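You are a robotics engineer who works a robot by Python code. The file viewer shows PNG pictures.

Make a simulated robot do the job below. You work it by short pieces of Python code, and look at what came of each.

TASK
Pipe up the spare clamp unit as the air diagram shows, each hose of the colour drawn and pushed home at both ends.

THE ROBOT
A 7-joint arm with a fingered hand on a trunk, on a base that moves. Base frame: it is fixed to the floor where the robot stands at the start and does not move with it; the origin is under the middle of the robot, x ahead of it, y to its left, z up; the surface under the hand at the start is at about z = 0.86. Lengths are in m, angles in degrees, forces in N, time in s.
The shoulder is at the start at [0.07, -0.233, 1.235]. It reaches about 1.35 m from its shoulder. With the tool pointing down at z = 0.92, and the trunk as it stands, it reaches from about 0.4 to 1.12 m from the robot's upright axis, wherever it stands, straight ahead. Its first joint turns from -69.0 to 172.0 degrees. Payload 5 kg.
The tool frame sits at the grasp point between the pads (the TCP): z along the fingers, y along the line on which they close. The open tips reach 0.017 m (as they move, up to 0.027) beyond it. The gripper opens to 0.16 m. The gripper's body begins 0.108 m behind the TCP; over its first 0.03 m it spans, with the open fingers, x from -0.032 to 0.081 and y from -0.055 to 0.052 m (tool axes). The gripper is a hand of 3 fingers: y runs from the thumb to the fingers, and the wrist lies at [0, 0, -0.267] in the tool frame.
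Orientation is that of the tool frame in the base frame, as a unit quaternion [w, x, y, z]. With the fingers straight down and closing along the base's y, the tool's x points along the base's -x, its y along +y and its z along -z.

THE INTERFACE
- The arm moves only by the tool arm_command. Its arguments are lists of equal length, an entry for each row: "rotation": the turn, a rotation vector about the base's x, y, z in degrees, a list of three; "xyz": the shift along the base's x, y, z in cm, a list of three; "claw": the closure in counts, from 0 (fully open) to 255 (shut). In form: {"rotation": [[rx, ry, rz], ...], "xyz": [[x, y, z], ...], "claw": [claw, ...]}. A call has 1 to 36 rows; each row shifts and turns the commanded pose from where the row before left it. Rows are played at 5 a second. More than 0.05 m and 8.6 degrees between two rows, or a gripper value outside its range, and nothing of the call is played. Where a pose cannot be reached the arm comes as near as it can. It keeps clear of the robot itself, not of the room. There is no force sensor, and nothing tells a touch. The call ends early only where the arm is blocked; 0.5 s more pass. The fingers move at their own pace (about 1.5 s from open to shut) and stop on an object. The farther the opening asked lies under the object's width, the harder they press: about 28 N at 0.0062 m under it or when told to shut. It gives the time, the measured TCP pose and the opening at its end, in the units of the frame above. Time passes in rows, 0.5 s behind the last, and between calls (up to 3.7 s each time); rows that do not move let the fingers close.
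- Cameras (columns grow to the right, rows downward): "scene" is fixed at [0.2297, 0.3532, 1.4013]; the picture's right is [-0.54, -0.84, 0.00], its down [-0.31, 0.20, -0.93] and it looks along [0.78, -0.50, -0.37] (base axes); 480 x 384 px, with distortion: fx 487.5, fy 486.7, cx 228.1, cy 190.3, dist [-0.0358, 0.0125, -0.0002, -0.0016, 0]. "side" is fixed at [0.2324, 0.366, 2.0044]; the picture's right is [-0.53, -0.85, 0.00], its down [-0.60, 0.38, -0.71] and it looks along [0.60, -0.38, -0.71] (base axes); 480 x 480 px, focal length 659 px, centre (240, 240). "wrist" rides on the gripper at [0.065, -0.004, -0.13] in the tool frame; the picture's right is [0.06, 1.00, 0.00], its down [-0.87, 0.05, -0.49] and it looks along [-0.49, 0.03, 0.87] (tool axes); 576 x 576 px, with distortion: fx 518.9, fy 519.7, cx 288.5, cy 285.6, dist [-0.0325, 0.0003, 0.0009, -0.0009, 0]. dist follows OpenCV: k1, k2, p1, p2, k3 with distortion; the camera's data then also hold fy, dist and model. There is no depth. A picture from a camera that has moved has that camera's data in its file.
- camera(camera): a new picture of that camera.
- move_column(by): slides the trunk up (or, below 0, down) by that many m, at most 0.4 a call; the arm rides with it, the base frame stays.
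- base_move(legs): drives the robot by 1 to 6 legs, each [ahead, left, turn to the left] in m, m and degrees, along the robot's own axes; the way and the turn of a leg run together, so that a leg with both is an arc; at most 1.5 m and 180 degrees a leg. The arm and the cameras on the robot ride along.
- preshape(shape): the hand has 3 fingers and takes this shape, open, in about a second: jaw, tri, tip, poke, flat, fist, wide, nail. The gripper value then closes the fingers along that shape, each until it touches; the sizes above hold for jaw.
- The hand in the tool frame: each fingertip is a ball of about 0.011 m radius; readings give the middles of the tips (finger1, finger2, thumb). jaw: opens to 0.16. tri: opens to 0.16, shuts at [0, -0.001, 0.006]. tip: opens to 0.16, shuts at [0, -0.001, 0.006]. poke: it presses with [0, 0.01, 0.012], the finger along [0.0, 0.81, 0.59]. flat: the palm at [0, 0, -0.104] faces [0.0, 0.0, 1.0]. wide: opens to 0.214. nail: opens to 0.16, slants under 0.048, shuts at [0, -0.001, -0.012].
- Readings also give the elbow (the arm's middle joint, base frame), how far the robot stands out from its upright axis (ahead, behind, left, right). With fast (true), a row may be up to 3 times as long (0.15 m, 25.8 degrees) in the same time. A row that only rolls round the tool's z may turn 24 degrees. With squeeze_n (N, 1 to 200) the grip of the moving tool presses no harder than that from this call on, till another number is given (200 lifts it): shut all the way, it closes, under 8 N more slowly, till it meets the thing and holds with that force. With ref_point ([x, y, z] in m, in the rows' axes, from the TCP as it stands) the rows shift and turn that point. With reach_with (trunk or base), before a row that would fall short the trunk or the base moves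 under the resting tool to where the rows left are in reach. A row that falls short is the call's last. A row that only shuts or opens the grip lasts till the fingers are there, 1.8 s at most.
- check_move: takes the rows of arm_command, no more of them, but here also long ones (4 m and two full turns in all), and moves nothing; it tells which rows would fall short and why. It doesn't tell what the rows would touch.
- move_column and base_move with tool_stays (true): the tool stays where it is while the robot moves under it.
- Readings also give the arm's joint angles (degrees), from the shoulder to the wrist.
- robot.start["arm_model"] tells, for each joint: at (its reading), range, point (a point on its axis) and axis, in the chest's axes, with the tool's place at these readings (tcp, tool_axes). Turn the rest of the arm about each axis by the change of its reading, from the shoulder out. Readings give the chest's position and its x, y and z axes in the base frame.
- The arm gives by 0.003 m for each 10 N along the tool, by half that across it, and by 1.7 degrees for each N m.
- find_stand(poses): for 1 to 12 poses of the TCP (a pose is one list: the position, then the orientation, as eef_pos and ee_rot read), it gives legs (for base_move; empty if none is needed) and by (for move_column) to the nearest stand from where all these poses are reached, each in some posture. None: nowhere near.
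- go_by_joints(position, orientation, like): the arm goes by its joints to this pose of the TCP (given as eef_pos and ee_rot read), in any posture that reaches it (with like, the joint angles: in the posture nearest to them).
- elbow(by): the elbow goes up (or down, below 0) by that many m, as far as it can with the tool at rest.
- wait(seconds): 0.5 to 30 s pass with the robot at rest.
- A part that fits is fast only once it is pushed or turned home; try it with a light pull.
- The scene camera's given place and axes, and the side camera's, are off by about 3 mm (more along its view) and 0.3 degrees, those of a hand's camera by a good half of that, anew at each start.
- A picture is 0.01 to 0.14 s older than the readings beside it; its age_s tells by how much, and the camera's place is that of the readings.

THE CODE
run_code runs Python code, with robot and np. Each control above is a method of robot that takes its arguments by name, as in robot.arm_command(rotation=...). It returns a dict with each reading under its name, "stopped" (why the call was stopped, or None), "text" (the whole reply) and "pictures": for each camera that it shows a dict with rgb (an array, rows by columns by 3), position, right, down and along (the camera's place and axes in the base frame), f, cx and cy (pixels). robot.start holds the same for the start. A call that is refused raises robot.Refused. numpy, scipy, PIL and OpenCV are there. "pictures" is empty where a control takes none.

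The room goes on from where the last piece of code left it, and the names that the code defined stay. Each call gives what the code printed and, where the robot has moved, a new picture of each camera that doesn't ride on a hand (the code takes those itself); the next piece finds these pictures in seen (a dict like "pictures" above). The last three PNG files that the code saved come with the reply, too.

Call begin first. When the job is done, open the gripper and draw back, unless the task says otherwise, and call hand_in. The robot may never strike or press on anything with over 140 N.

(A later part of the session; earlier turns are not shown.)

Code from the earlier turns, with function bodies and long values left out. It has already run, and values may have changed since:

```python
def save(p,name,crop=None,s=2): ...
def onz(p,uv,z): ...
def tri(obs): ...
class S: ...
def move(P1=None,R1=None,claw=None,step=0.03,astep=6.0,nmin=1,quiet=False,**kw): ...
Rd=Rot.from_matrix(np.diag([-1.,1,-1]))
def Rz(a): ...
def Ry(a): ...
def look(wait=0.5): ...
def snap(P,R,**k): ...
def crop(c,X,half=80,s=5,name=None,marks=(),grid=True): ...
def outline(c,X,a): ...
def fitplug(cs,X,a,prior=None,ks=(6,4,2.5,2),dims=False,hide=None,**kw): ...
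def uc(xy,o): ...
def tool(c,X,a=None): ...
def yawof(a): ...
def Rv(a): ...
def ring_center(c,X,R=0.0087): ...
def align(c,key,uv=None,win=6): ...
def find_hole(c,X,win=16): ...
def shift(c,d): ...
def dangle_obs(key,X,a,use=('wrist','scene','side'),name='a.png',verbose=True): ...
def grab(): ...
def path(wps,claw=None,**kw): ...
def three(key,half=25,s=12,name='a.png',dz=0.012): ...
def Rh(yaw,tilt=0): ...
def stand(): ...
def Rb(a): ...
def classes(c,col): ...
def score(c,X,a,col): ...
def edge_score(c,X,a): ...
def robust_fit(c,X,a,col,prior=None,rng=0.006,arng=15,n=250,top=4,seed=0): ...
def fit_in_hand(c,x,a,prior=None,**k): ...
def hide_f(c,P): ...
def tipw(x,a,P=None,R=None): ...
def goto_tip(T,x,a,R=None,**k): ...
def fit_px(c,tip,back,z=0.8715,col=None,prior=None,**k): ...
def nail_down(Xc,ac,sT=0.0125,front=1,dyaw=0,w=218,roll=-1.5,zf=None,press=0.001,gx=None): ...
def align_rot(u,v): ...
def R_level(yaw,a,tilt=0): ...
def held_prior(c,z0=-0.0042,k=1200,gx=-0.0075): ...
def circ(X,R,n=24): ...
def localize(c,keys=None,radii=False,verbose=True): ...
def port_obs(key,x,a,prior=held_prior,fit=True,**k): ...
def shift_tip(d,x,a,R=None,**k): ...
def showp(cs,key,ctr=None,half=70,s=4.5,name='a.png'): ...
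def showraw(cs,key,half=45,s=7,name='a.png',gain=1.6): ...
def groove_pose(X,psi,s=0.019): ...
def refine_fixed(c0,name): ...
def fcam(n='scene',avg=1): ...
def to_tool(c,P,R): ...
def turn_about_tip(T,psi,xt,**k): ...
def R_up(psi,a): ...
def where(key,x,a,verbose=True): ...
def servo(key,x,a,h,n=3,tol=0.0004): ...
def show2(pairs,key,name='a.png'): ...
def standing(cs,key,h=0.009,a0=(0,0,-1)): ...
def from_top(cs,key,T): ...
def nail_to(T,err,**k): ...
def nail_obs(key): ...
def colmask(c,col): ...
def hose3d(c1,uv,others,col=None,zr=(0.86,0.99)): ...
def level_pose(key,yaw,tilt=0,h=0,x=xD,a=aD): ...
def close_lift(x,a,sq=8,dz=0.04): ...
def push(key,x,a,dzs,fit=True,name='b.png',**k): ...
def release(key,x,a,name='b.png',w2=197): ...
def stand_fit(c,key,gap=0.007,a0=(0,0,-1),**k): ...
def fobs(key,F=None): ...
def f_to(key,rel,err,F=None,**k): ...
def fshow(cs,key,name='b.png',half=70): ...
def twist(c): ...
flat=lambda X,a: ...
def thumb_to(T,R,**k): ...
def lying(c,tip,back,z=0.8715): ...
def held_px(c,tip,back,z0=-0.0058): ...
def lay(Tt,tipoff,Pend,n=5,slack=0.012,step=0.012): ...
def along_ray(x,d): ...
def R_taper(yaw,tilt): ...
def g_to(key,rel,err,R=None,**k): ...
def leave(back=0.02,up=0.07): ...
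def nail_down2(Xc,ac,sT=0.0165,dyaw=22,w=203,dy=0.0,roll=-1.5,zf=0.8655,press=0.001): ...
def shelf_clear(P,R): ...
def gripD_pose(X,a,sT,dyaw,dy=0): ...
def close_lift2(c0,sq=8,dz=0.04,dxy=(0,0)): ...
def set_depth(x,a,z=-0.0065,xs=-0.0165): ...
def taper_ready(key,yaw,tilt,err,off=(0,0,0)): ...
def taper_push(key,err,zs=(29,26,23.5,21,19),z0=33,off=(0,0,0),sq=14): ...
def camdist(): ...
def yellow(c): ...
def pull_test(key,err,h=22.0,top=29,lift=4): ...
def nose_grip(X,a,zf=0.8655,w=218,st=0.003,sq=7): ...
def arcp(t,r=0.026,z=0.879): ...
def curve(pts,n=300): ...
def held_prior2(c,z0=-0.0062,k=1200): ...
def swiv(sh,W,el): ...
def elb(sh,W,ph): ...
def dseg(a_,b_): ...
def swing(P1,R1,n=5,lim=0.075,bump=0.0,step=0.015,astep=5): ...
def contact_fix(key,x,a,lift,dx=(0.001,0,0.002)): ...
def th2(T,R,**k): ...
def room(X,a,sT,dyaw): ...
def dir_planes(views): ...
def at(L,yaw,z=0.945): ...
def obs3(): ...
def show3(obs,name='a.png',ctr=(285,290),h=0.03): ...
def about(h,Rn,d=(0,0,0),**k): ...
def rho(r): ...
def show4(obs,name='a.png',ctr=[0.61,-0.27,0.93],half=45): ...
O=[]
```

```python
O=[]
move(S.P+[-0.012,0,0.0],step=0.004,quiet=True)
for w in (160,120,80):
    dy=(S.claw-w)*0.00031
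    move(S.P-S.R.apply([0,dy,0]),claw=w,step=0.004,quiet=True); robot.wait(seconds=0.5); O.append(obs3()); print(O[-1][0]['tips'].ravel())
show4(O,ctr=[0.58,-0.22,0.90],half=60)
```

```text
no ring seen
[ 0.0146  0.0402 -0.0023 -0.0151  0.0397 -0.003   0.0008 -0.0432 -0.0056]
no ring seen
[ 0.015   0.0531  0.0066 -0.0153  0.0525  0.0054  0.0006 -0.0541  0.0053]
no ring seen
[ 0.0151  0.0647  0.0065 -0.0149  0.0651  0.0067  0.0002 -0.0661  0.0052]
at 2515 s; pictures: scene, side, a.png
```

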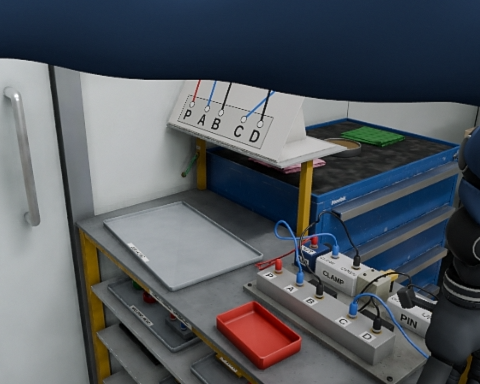

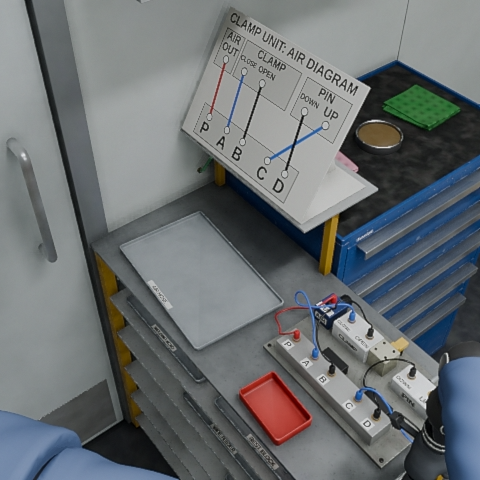

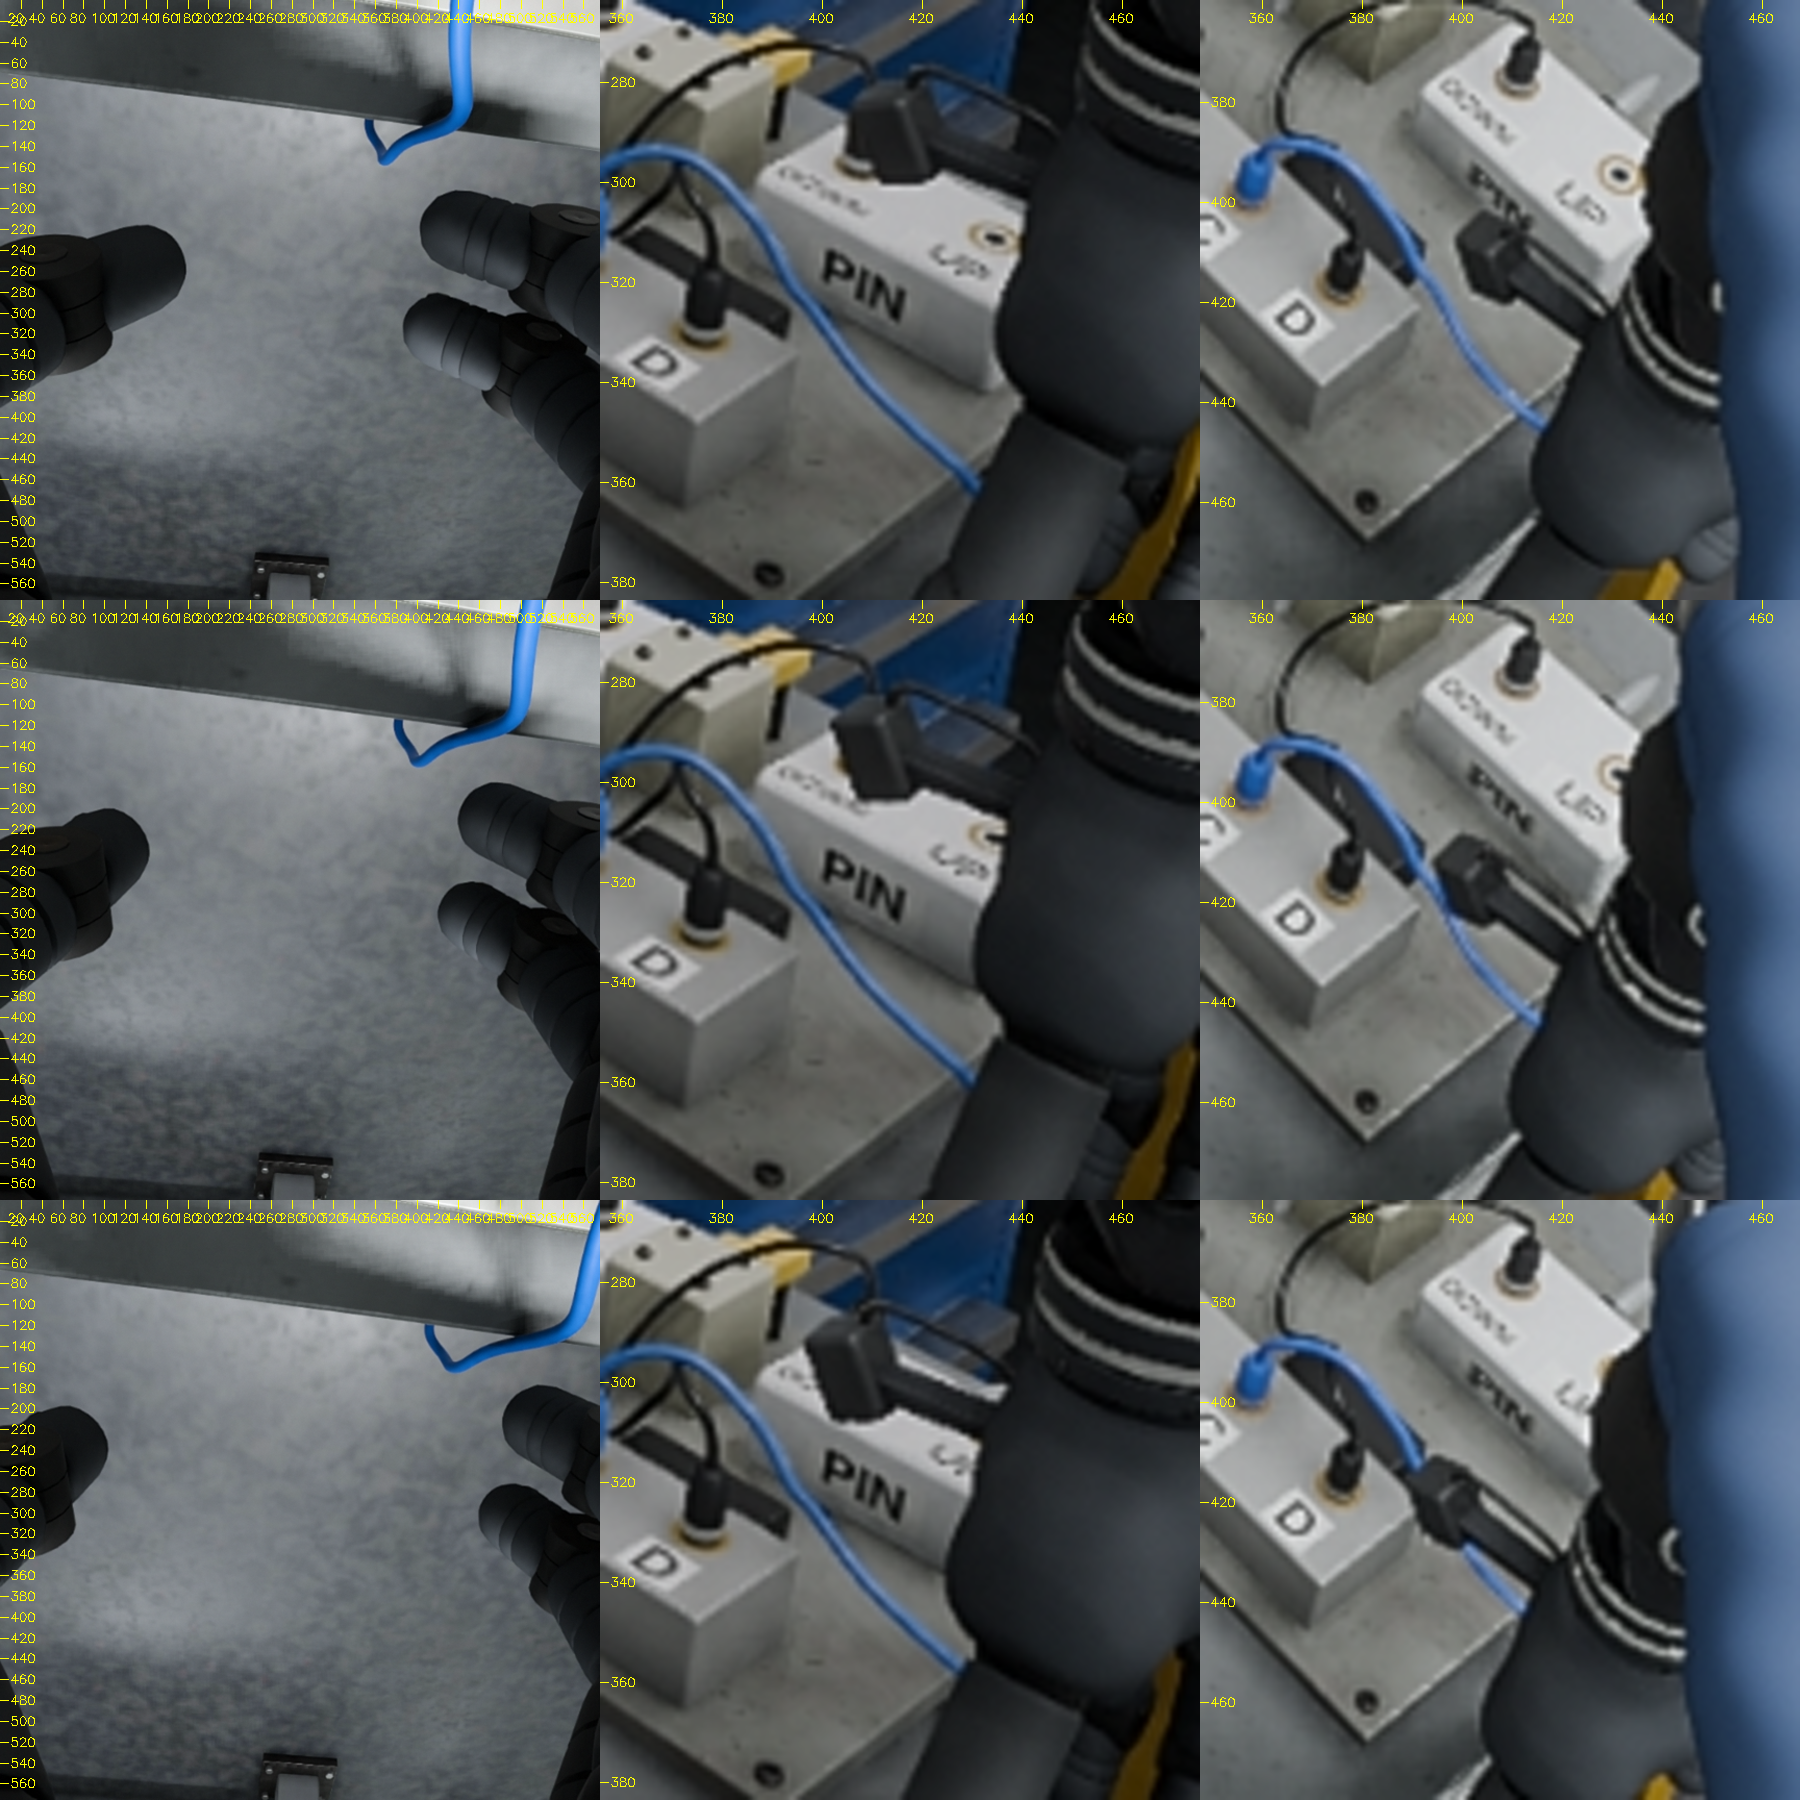

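```python
move(S.P+[-0.02,0,0.03],step=0.01,quiet=True)
swing([0.47,-0.20,0.98],Rz(-170)*Rd,n=2,lim=0.1); ca=look()
swing([0.45,-0.21,1.0],Rz(-170)*Rd*Ry(-25),n=2,lim=0.1); print(S.R.apply([0,0,1])); cb=look()
save(np.hstack([ca['rgb'],cb['rgb']]),'a.png',s=1.5)
print(S.last['text'][:1500])
```

```text
camdist [0.175, 0.18] [98.1, 58.7, -113.9, 97.8, -72.6, 1.4, 124.3]
camdist [0.222, 0.27] [105.1, 46.2, -128.3, 100.6, -80.0, -11.9, 139.2]
[-0.4162 -0.0734 -0.9063]
time: 2526.0
eef_pos: [0.4475, -0.2121, 0.999]
ee_rot: [0.021, 0.973, 0.08, -0.217]
gripper_width: 0.1078
shape: nail
fingertips: [[0.0151, 0.0647, 0.0065], [-0.0149, 0.0651, 0.0067], [0.0002, -0.0661, 0.0052]]
joint angles: [105.1, 46.1, -128.3, 100.5, -80.1, -11.9, 139.2]
elbow: [0.3097, 0.0547, 1.5329]
trunk travel left (down, up): [-0.838, 0.102]
robot x, y, heading: [0.8793, 0.582, -84.7]
stands out: [0.839, 0.28, 0.28, 0.726]
chest position: [0.8759, 0.5741, 1.4496]
chest axes: [[0.0922, -0.9957, -0.0046], [0.9957, 0.0922, 0.0047], [-0.0043, -0.005, 1.0]]
at 2526 s; pictures: scene, side, a.png
```

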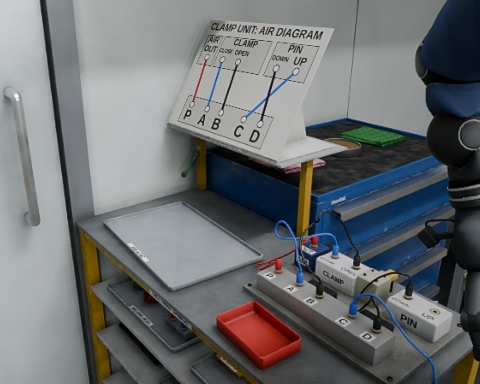

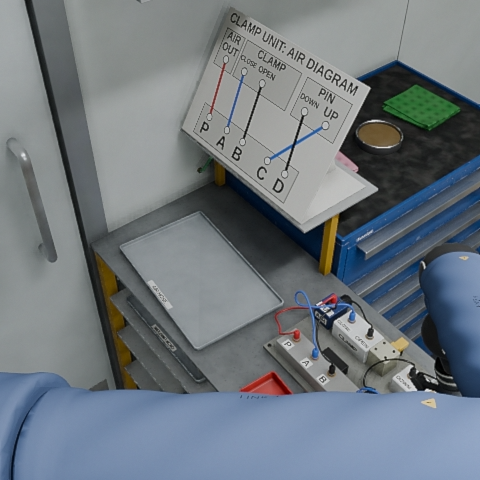

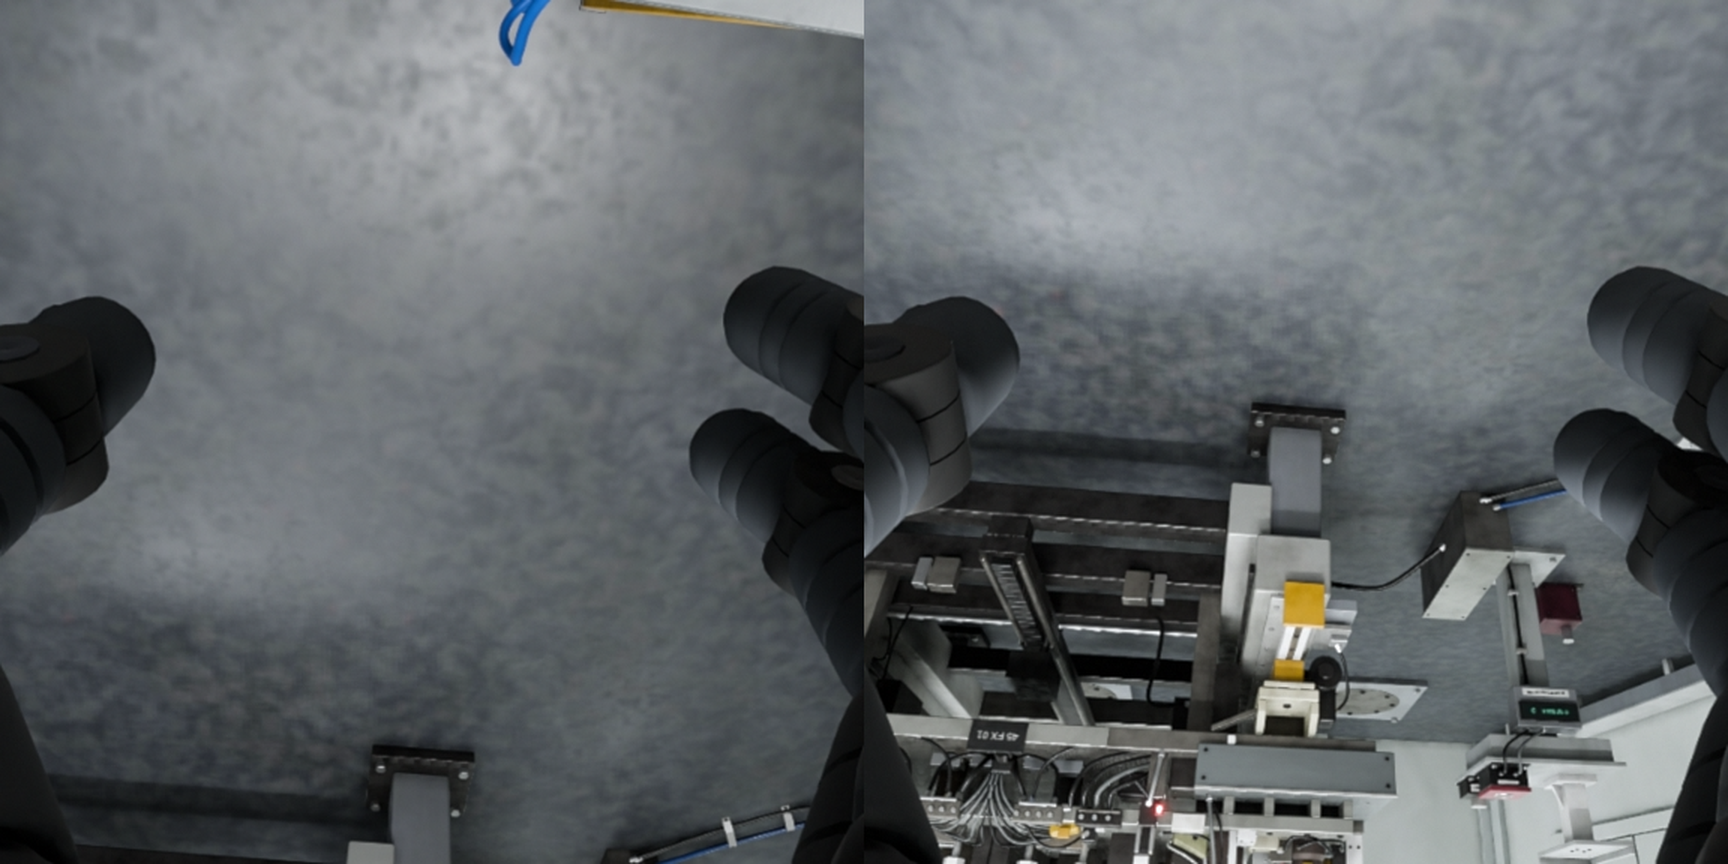

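```python
print(onz(ca,(281,498),0.0))
swing([0.50,-0.32,0.97],Rz(-175)*Rd,n=3,lim=0.1)
swing([0.50,-0.33,0.93],R_level(0,rho(15),45),n=5,lim=0.1)
swing([0.48,-0.30,0.87],R_level(0,rho(29),15),n=4,lim=0.1); ca=look()
swing([0.46,-0.22,0.82],R_level(0,rho(29),10),n=3,lim=0.1); cb=look()
save(np.hstack([ca['rgb'],cb['rgb']]),'a.png',s=1.6)
```

```text
[-0.8478 -0.4841  0.    ]
camdist [0.263, 0.263, 0.268] [97.2, 45.6, -118.2, 78.4, -68.6, 9.1, 124.2]
camdist [0.243, 0.224, 0.212, 0.204, 0.206] [80.5, 53.1, -106.9, 61.6, -48.0, 48.4, 100.1]
camdist [0.202, 0.2, 0.215, 0.238] [63.4, 48.5, -99.9, 41.6, -31.0, 83.5, 87.4]
camdist [0.225, 0.22, 0.215] [54.2, 52.3, -93.9, 45.7, -29.9, 85.3, 83.1]
at 2549 s; pictures: scene, side, a.png
```

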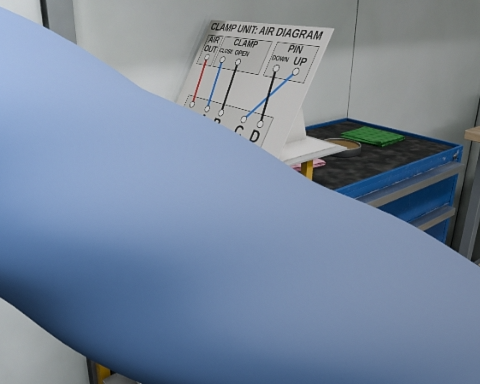

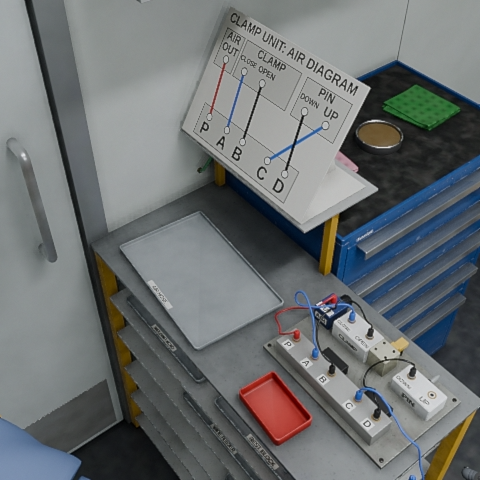

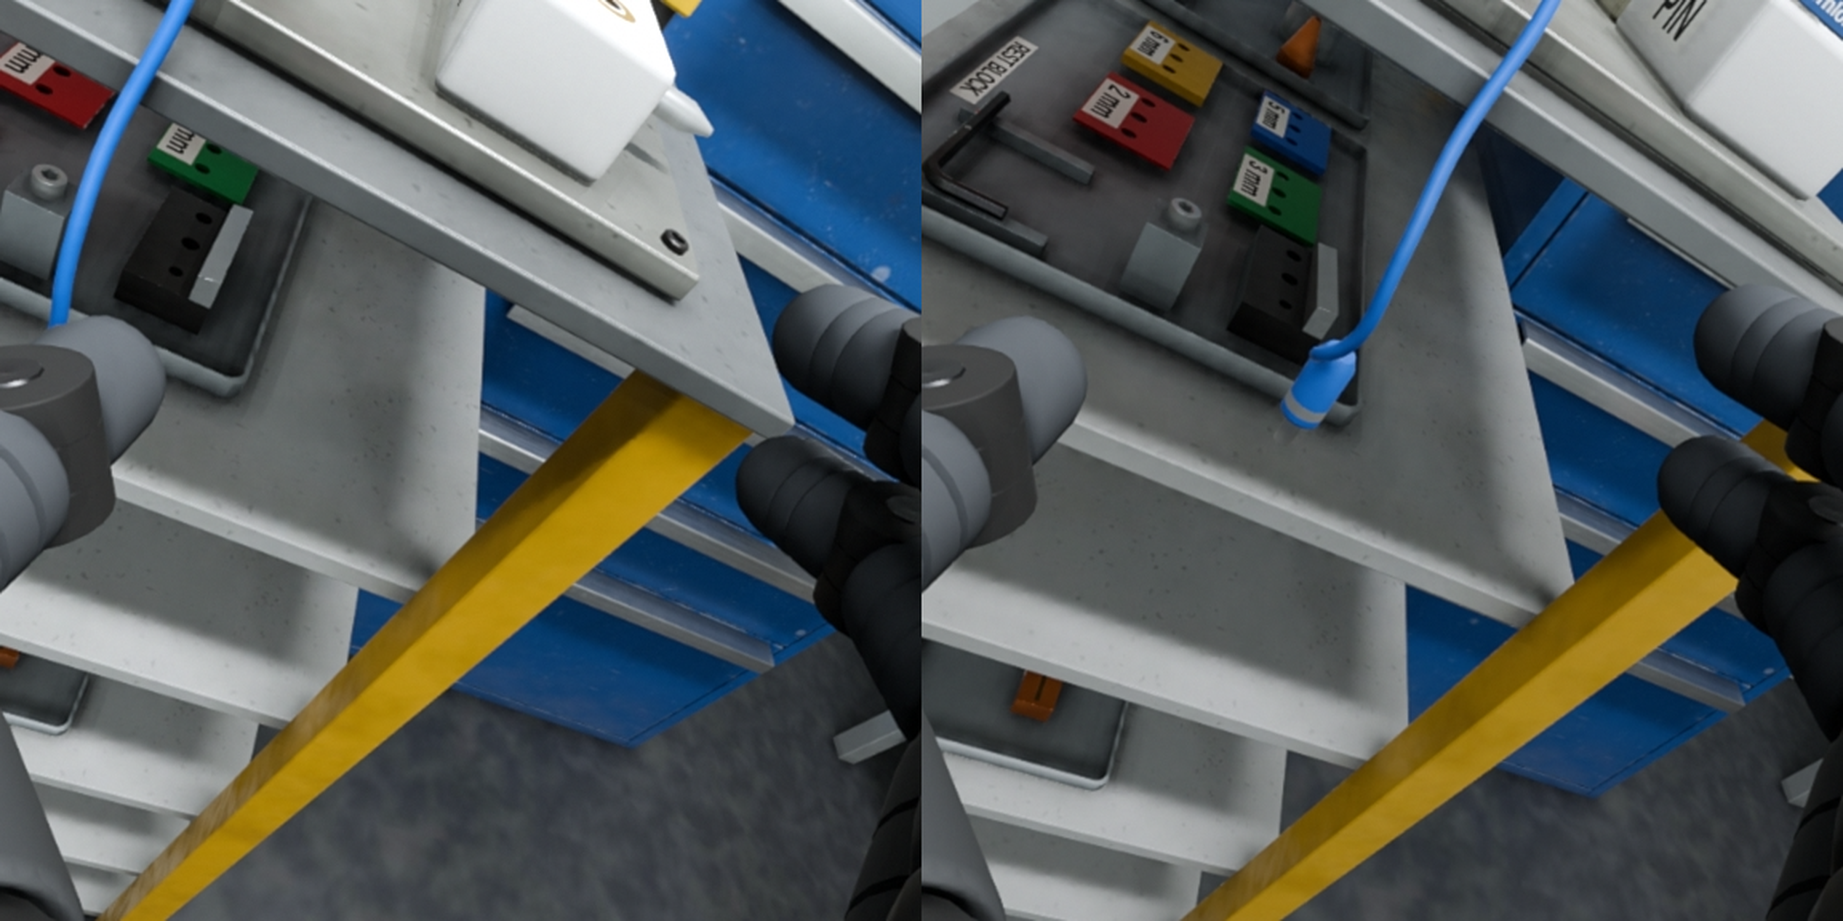

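```python
c1=cb
swing([0.45,-0.225,0.785],R_level(14,rho(29),8),n=2,lim=0.1); c2=look()
swing([0.455,-0.175,0.785],R_level(-14,rho(29),8),n=3,lim=0.1); c3=look()
save(np.hstack([c2['rgb'],c3['rgb']]),'a.png',s=1.6)
```

```text
camdist [0.267, 0.319] [51.5, 35.6, -102.6, 13.3, 0.4, 111.0, 105.4]
camdist [0.23, 0.189, 0.177] [27.2, 61.4, -62.5, 65.2, -12.7, 65.9, 99.6]
at 2561 s; pictures: scene, side, a.png
```

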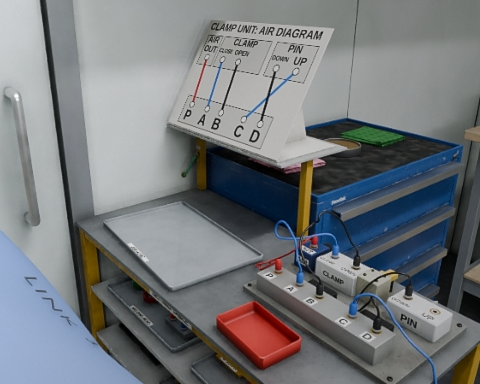

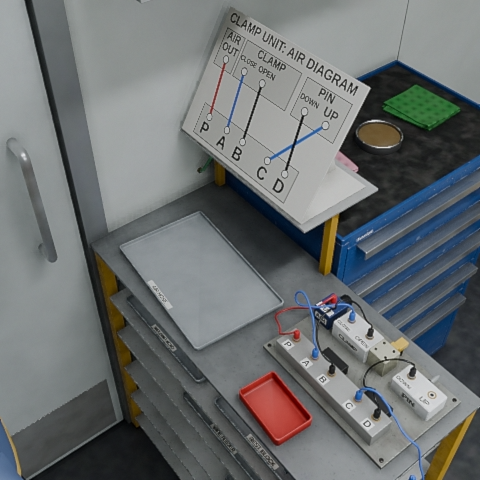

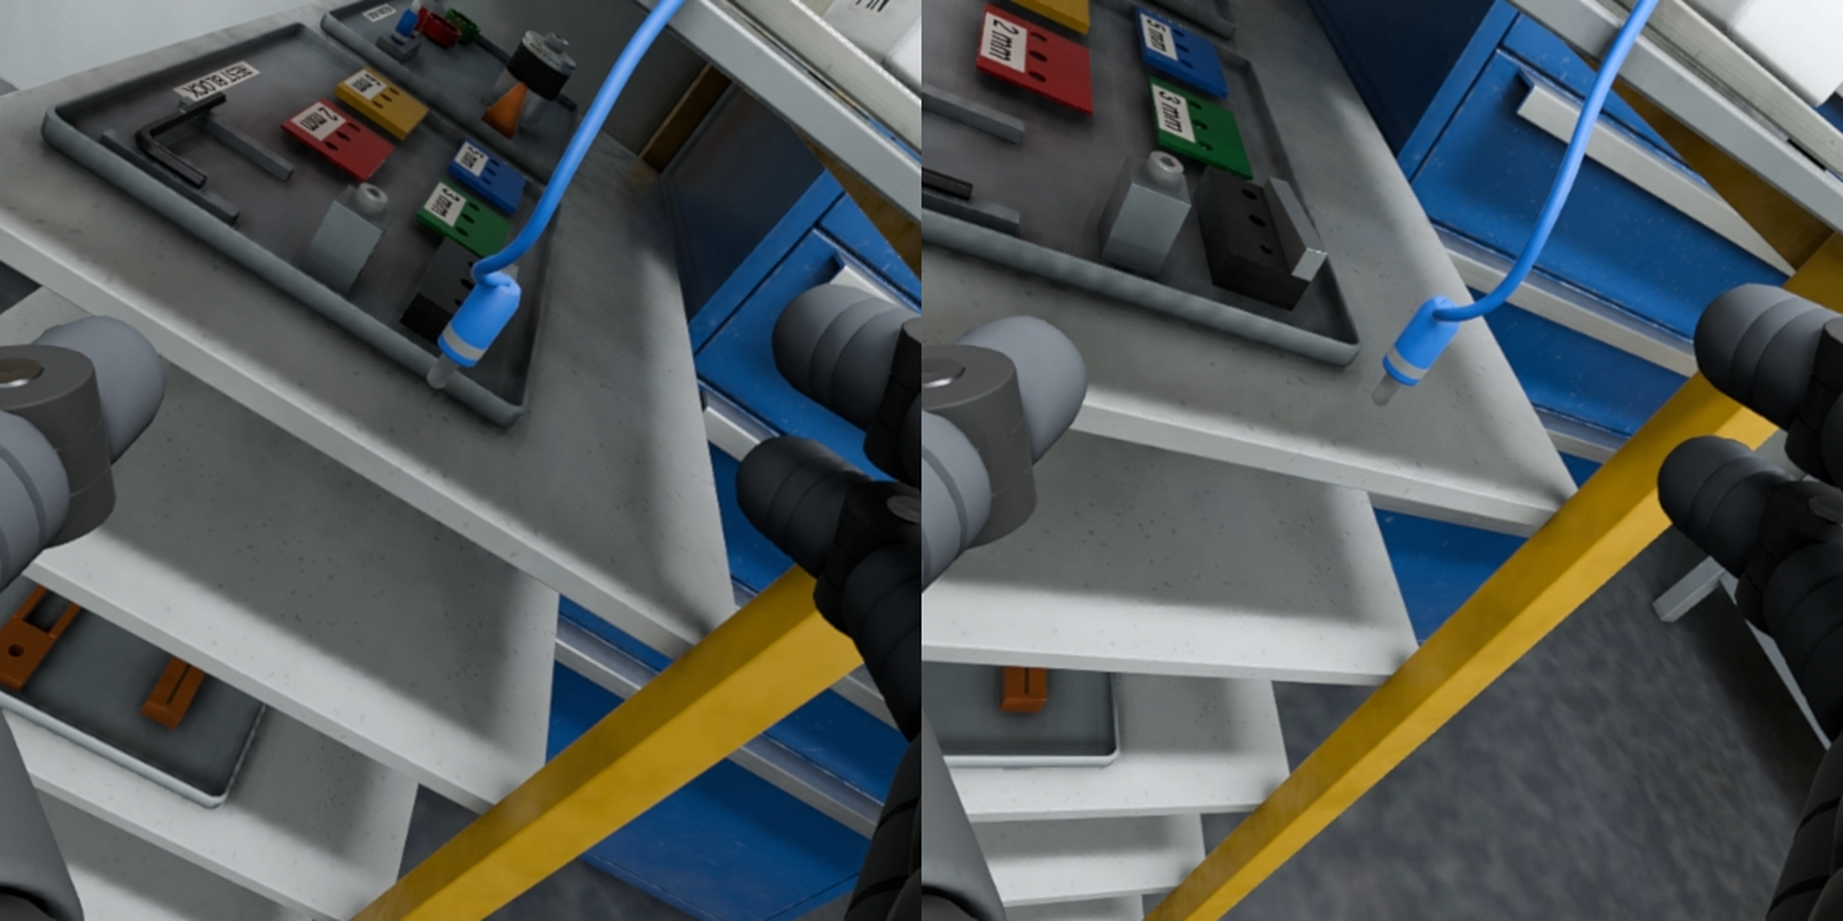

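```python
rg,res=tri([(c1,(239,255)),(c2,(288,216)),(c3,(303,229))]); print('ring',rg,res)
tp,res=tri([(c2,(273,240)),(c3,(286,251))]); print('tip',tp,res)
X,A=fitplug([c1,c2,c3],rg+[0,0,-0.005],np.array([0,0,-1.0])); print(X,A,'back',X-0.026*A)
for uv in [(302,169),(315,161),(333,146),(350,115),(375,70),(400,28)]:
    print(uv,hose3d(c2,uv,[c1,c3],zr=(0.76,0.90)))
print('shelf corner',tri([(c1,(408,372)),(c2,(459,380)),(c3,(408,308))]))
print('shelf front edge',[onz(c2,u,0.69) for u in [(100,190),(300,310)]])
save(np.hstack([crop(c,X,70,4.6,marks=outline(c,X,A)) for c in (c1,c2,c3)]),'a.png',s=1)
```

```text
ring [ 0.5391 -0.2219  0.7543] [[-3.8, 1.9], [2.8, 0.5], [0.8, -2.2]]
tip [ 0.5383 -0.2215  0.7389] [[-0.5, 0.5], [0.3, -0.6]]
[ 0.5384 -0.2208  0.7511] [ 0.0233  0.0048 -0.9997] back [ 0.5378 -0.2209  0.7771]
(302, 169) (array([ 0.4895, -0.215 ,  0.7955]), np.float64(1.999733030796051))
(315, 161) (array([ 0.4977, -0.2166,  0.7975]), np.float64(1.9999921917915344))
(333, 146) (array([ 0.5167, -0.2183,  0.7995]), np.float64(1.8973989486694336))
(350, 115) (array([ 0.506 , -0.2169,  0.815 ]), np.float64(1.9838405847549438))
(375, 70) (array([ 0.5116, -0.2151,  0.8305]), np.float64(1.9627883434295654))
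(400, 28) (array([ 0.5215, -0.2138,  0.8445]), np.float64(1.8637977838516235))
shelf corner (array([ 0.5956, -0.3724,  0.6979]), [[-7.6, -3.7], [-1.1, 8.8], [6.8, -5.2]])
shelf front edge [array([ 0.5588, -0.1298,  0.69  ]), array([ 0.5763, -0.2591,  0.69  ])]
at 2561 s; pictures: a.png
```

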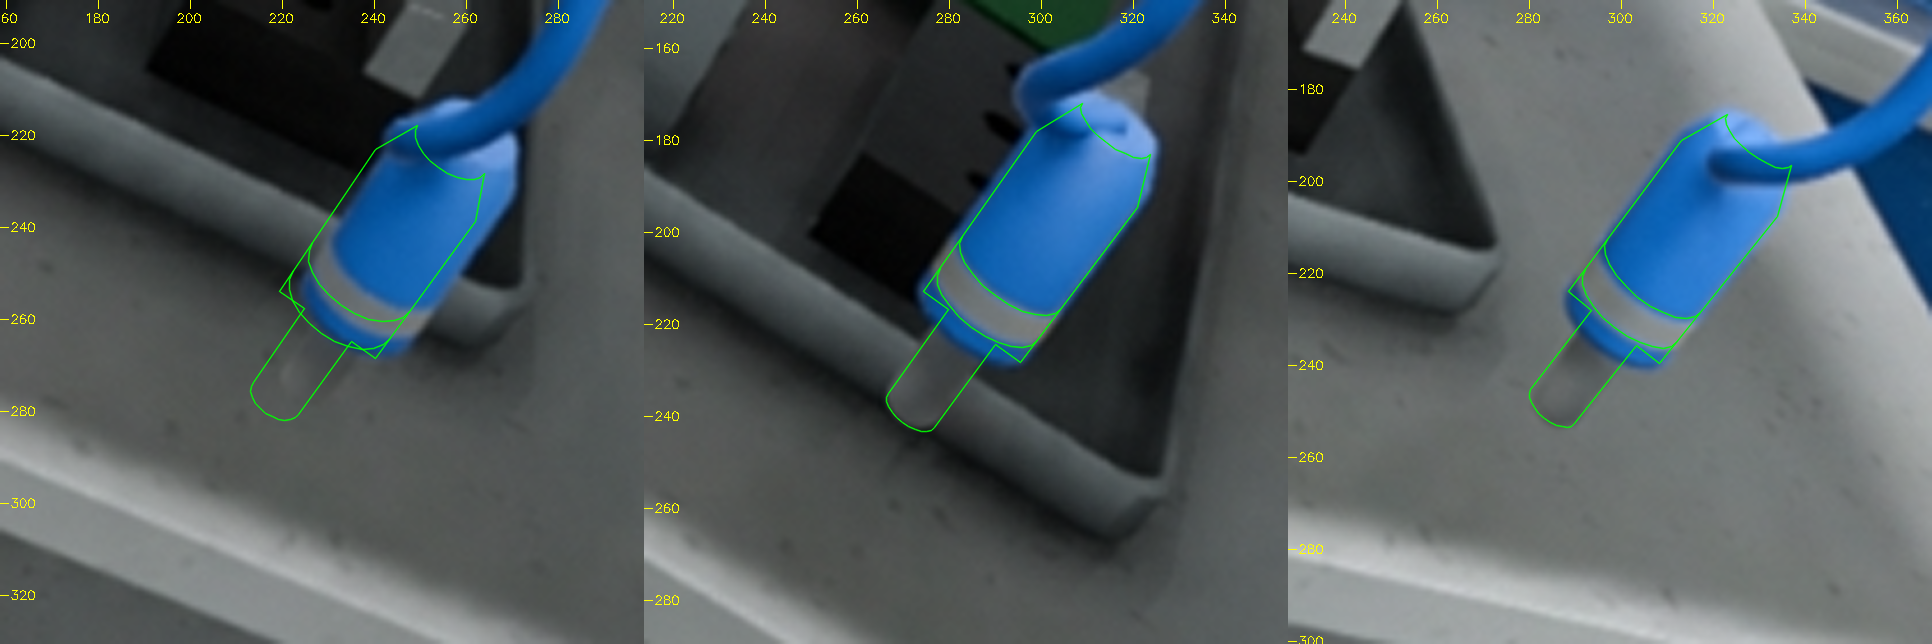

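```python
Rg=R_level(0,rho(29),8); GPd=np.array([-0.0075,-0.0005,-0.0128]); sP=0.0185
Pg=X-sP*A-Rg.apply(GPd); print(Pg)
fw=np.array([1.0,0,0])
swing(Pg-0.07*fw,Rg,n=3,lim=0.1)
move(claw=120,quiet=True); robot.wait(seconds=1)
v1=snap(Pg-0.035*fw+[0,0.016,0],Rg,step=0.008,quiet=True); v1=look(1.5)
v2=snap(Pg-0.035*fw+[0,-0.020,0],Rg,step=0.008,quiet=True); v2=look(1.5)
for v in (v1,v2):
    Xv,Av=robust_fit(v,X,A,'blue',prior=lambda X_,A_:[(X_[0]-X[0])*1000,A_[0]*30],rng=0.003,arng=4); print(Xv,Av,robust_fit.s,(v['P']-v['Pc'])*1e3)
X2,A2=fitplug([v1,v2],X,A); print(X2,A2)
X3,A3=fitplug([v1,v2,c2,c3],X2,A2); print(X3,A3)
save(np.hstack([crop(c,X,110,4,marks=outline(c,X2,A2)) for c in (v1,v2)]),'a.png',s=1)
```

```text
[ 0.5516 -0.2177  0.7746]
camdist [0.188, 0.202, 0.225] [47.9, 51.7, -88.2, 47.1, -18.0, 82.5, 92.8]
[ 0.5367 -0.2212  0.752 ] [ 0.0643 -0.0161 -0.9978] 5.169769489853307 [-0.0029  0.846   4.3365]
[ 0.5336 -0.2221  0.7549] [ 0.0993 -0.0172 -0.9949] 4.618655699670374 [-1.2029  1.2127  5.0032]
[ 0.5413 -0.2233  0.7487] [ 0.0464 -0.0118 -0.9989]
[ 0.5418 -0.2233  0.7486] [ 0.0303 -0.0168 -0.9994]
at 2580 s; pictures: scene, side, a.png
```

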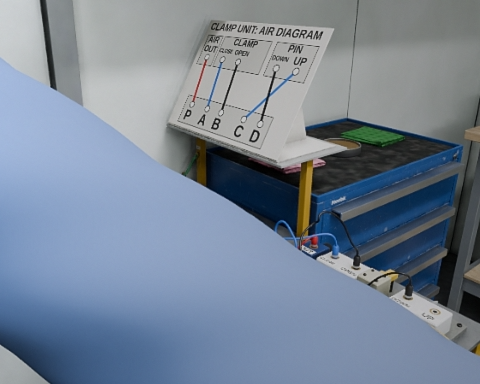

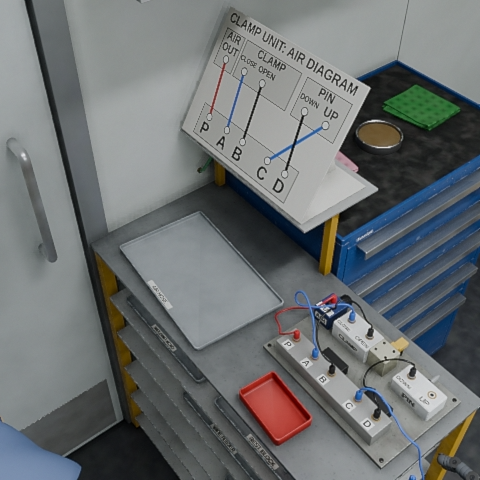

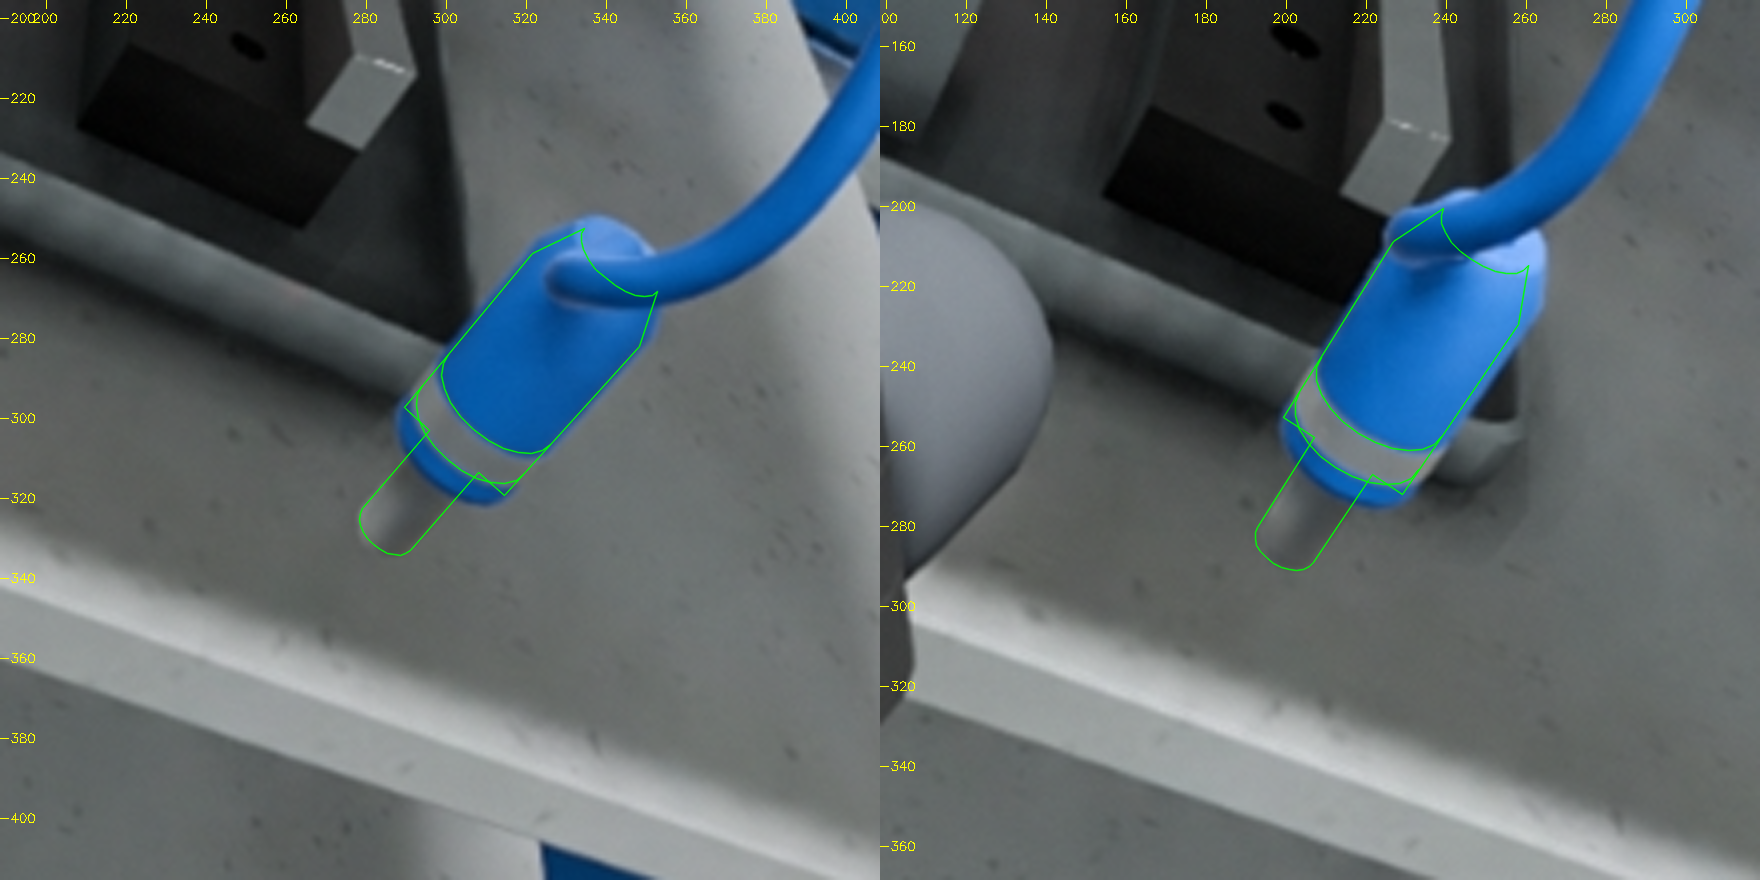

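```python
Xe=np.array([0.5405,-0.2228,0.7495]); Ae=np.array([0,0,-1.0])
lag=(v1['P']-v1['Pc']+v2['P']-v2['Pc'])/2
Pg=Xe-sP*Ae-Rg.apply(GPd)-lag
move(Pg-0.035*fw+[0,-0.002,0],step=0.008,quiet=True)
move(claw=165,quiet=True); robot.wait(seconds=1)
v3=snap(Pg-0.012*fw+[0,-0.002,0],Rg,step=0.005,quiet=True); v3=look(1.0)
v4=snap(Pg,Rg,step=0.004,quiet=True); v4=look(1.5)
for v in (v3,v4):
    Xv,Av=robust_fit(v,Xe,Ae,'blue',prior=lambda X_,A_:[(X_[0]-Xe[0])*3000,A_[0]*60],rng=0.003,arng=4); print(Xv,Av,robust_fit.s,(v['P']-v['Pc'])*1e3,'pinch in tool',tool(v,Xv-sP*Av,Av))
print(fitplug([v1,v2,v3,v4],Xe,Ae))
save(np.hstack([crop(c,(288,300),150,3,marks=outline(c,*c['fit'])) for c in (v3,v4)]),'a.png',s=1)
```

```text
[ 0.5404 -0.2246  0.7487] [ 0.0058 -0.0551 -0.9985] 4.8441088003717665 [-0.035   0.1641  4.6938] pinch in tool (array([-0.006 , -0.0019, -0.0015]), array([-0.8911, -0.4282,  0.1504]))
[ 0.5403 -0.2239  0.7497] [ 0.0269 -0.0592 -0.9979] 4.741625322474554 [0.0983 0.3308 5.2271] pinch in tool (array([-0.0079, -0.001 , -0.014 ]), array([-0.8897, -0.4235,  0.1704]))
(array([ 0.5416, -0.2238,  0.7486]), array([ 0.0537, -0.0171, -0.9984]))
at 2595 s; pictures: scene, side, a.png
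```

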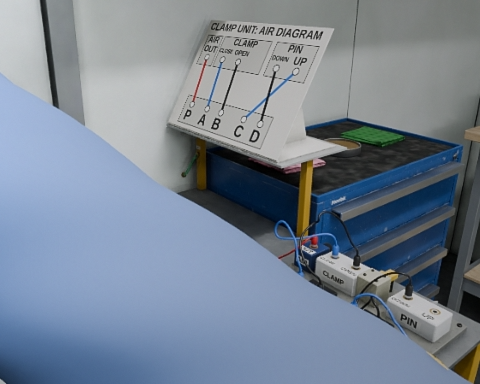

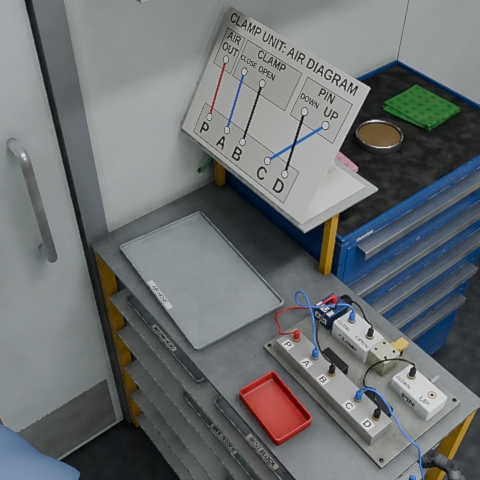

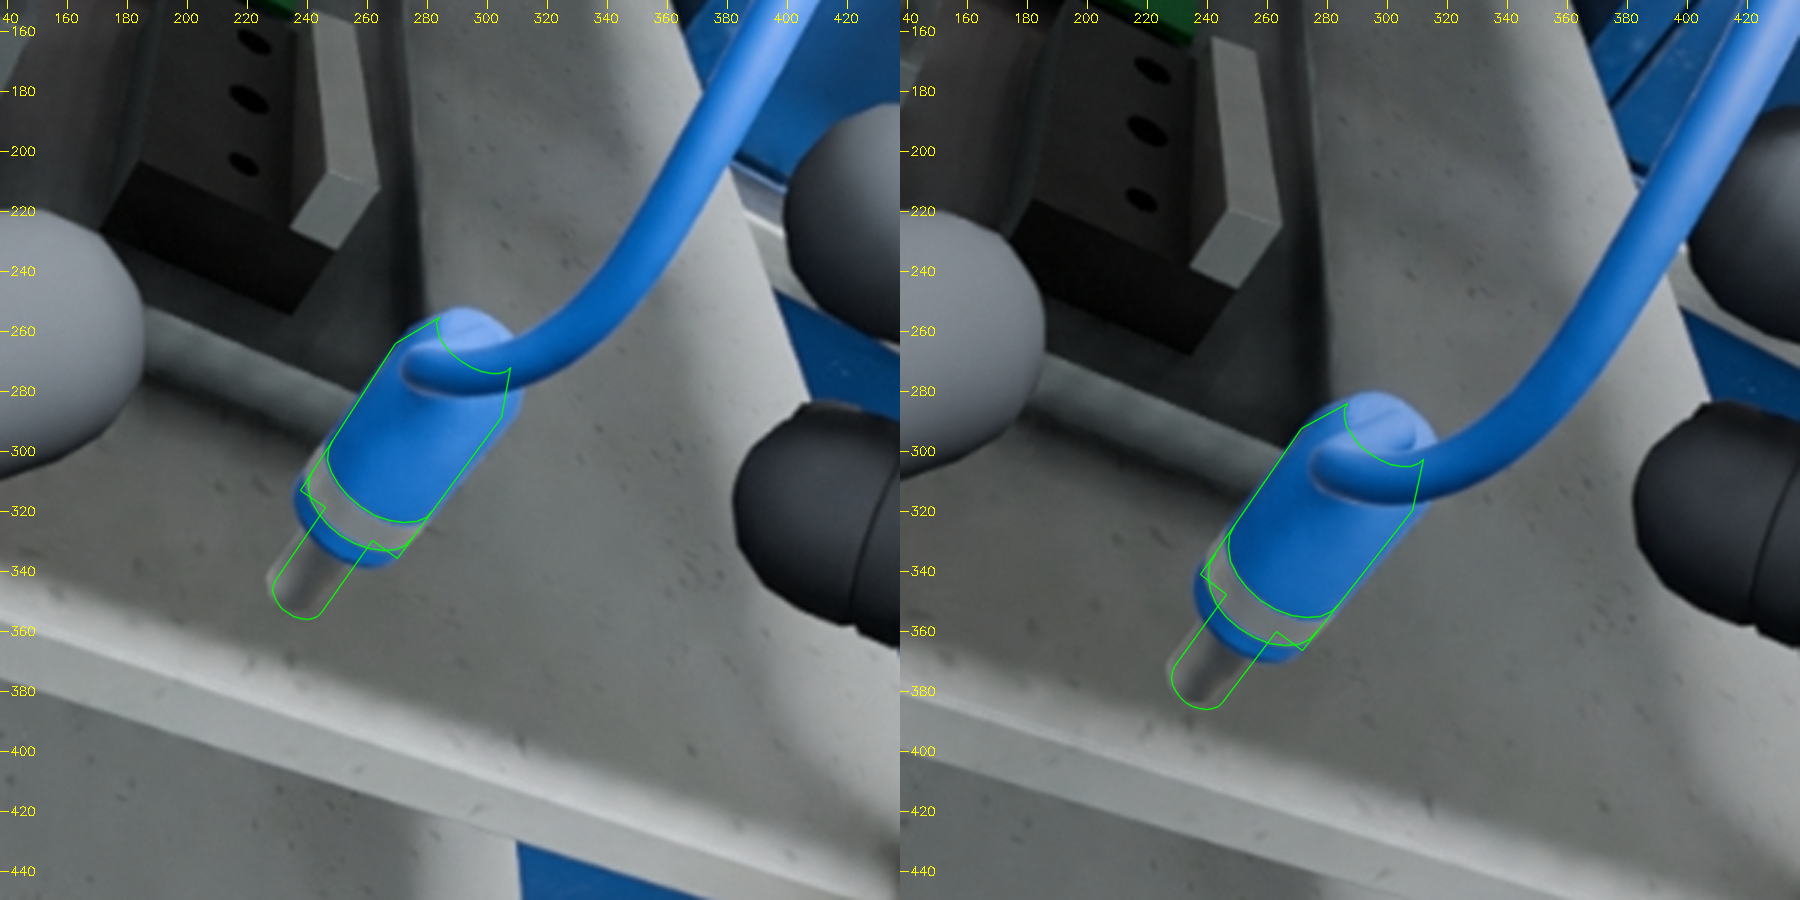

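```python
move(S.P+[0,0,-0.0015],step=0.002,quiet=True)
move(claw=205,quiet=True); w1=look(1.2)
move(claw=224,quiet=True); w2=look(1.2); print(w2['tips'].ravel())
save(np.hstack([crop(c,(288,300),130,3.4) for c in (w1,w2)]),'a.png',s=1)
for v in (w1,w2):
    Xv,Av=robust_fit(v,Xe,Ae,'blue',prior=lambda X_,A_:[(X_[0]-0.541)*3000,A_[0]*60],rng=0.003,arng=4); print(Xv,Av,robust_fit.s,'pinch in tool',tool(v,Xv-sP*Av,Av))
```

```text
[ 0.0151  0.0208 -0.0106 -0.0145  0.0195 -0.0114 -0.0001 -0.0218 -0.0131]
[ 0.5409 -0.2243  0.7486] [ 0.0211 -0.0614 -0.9979] 4.828818750930495 pinch in tool (array([-0.0069, -0.0003, -0.0127]), array([-0.8914, -0.4219,  0.1658]))
[ 0.5408 -0.2237  0.7488] [ 0.039  -0.0103 -0.9992] 4.851645981124482 pinch in tool (array([-0.007 ,  0.    , -0.0131]), array([-0.8655, -0.4666,  0.182 ]))
at 2605 s; pictures: scene, side, a.png
```

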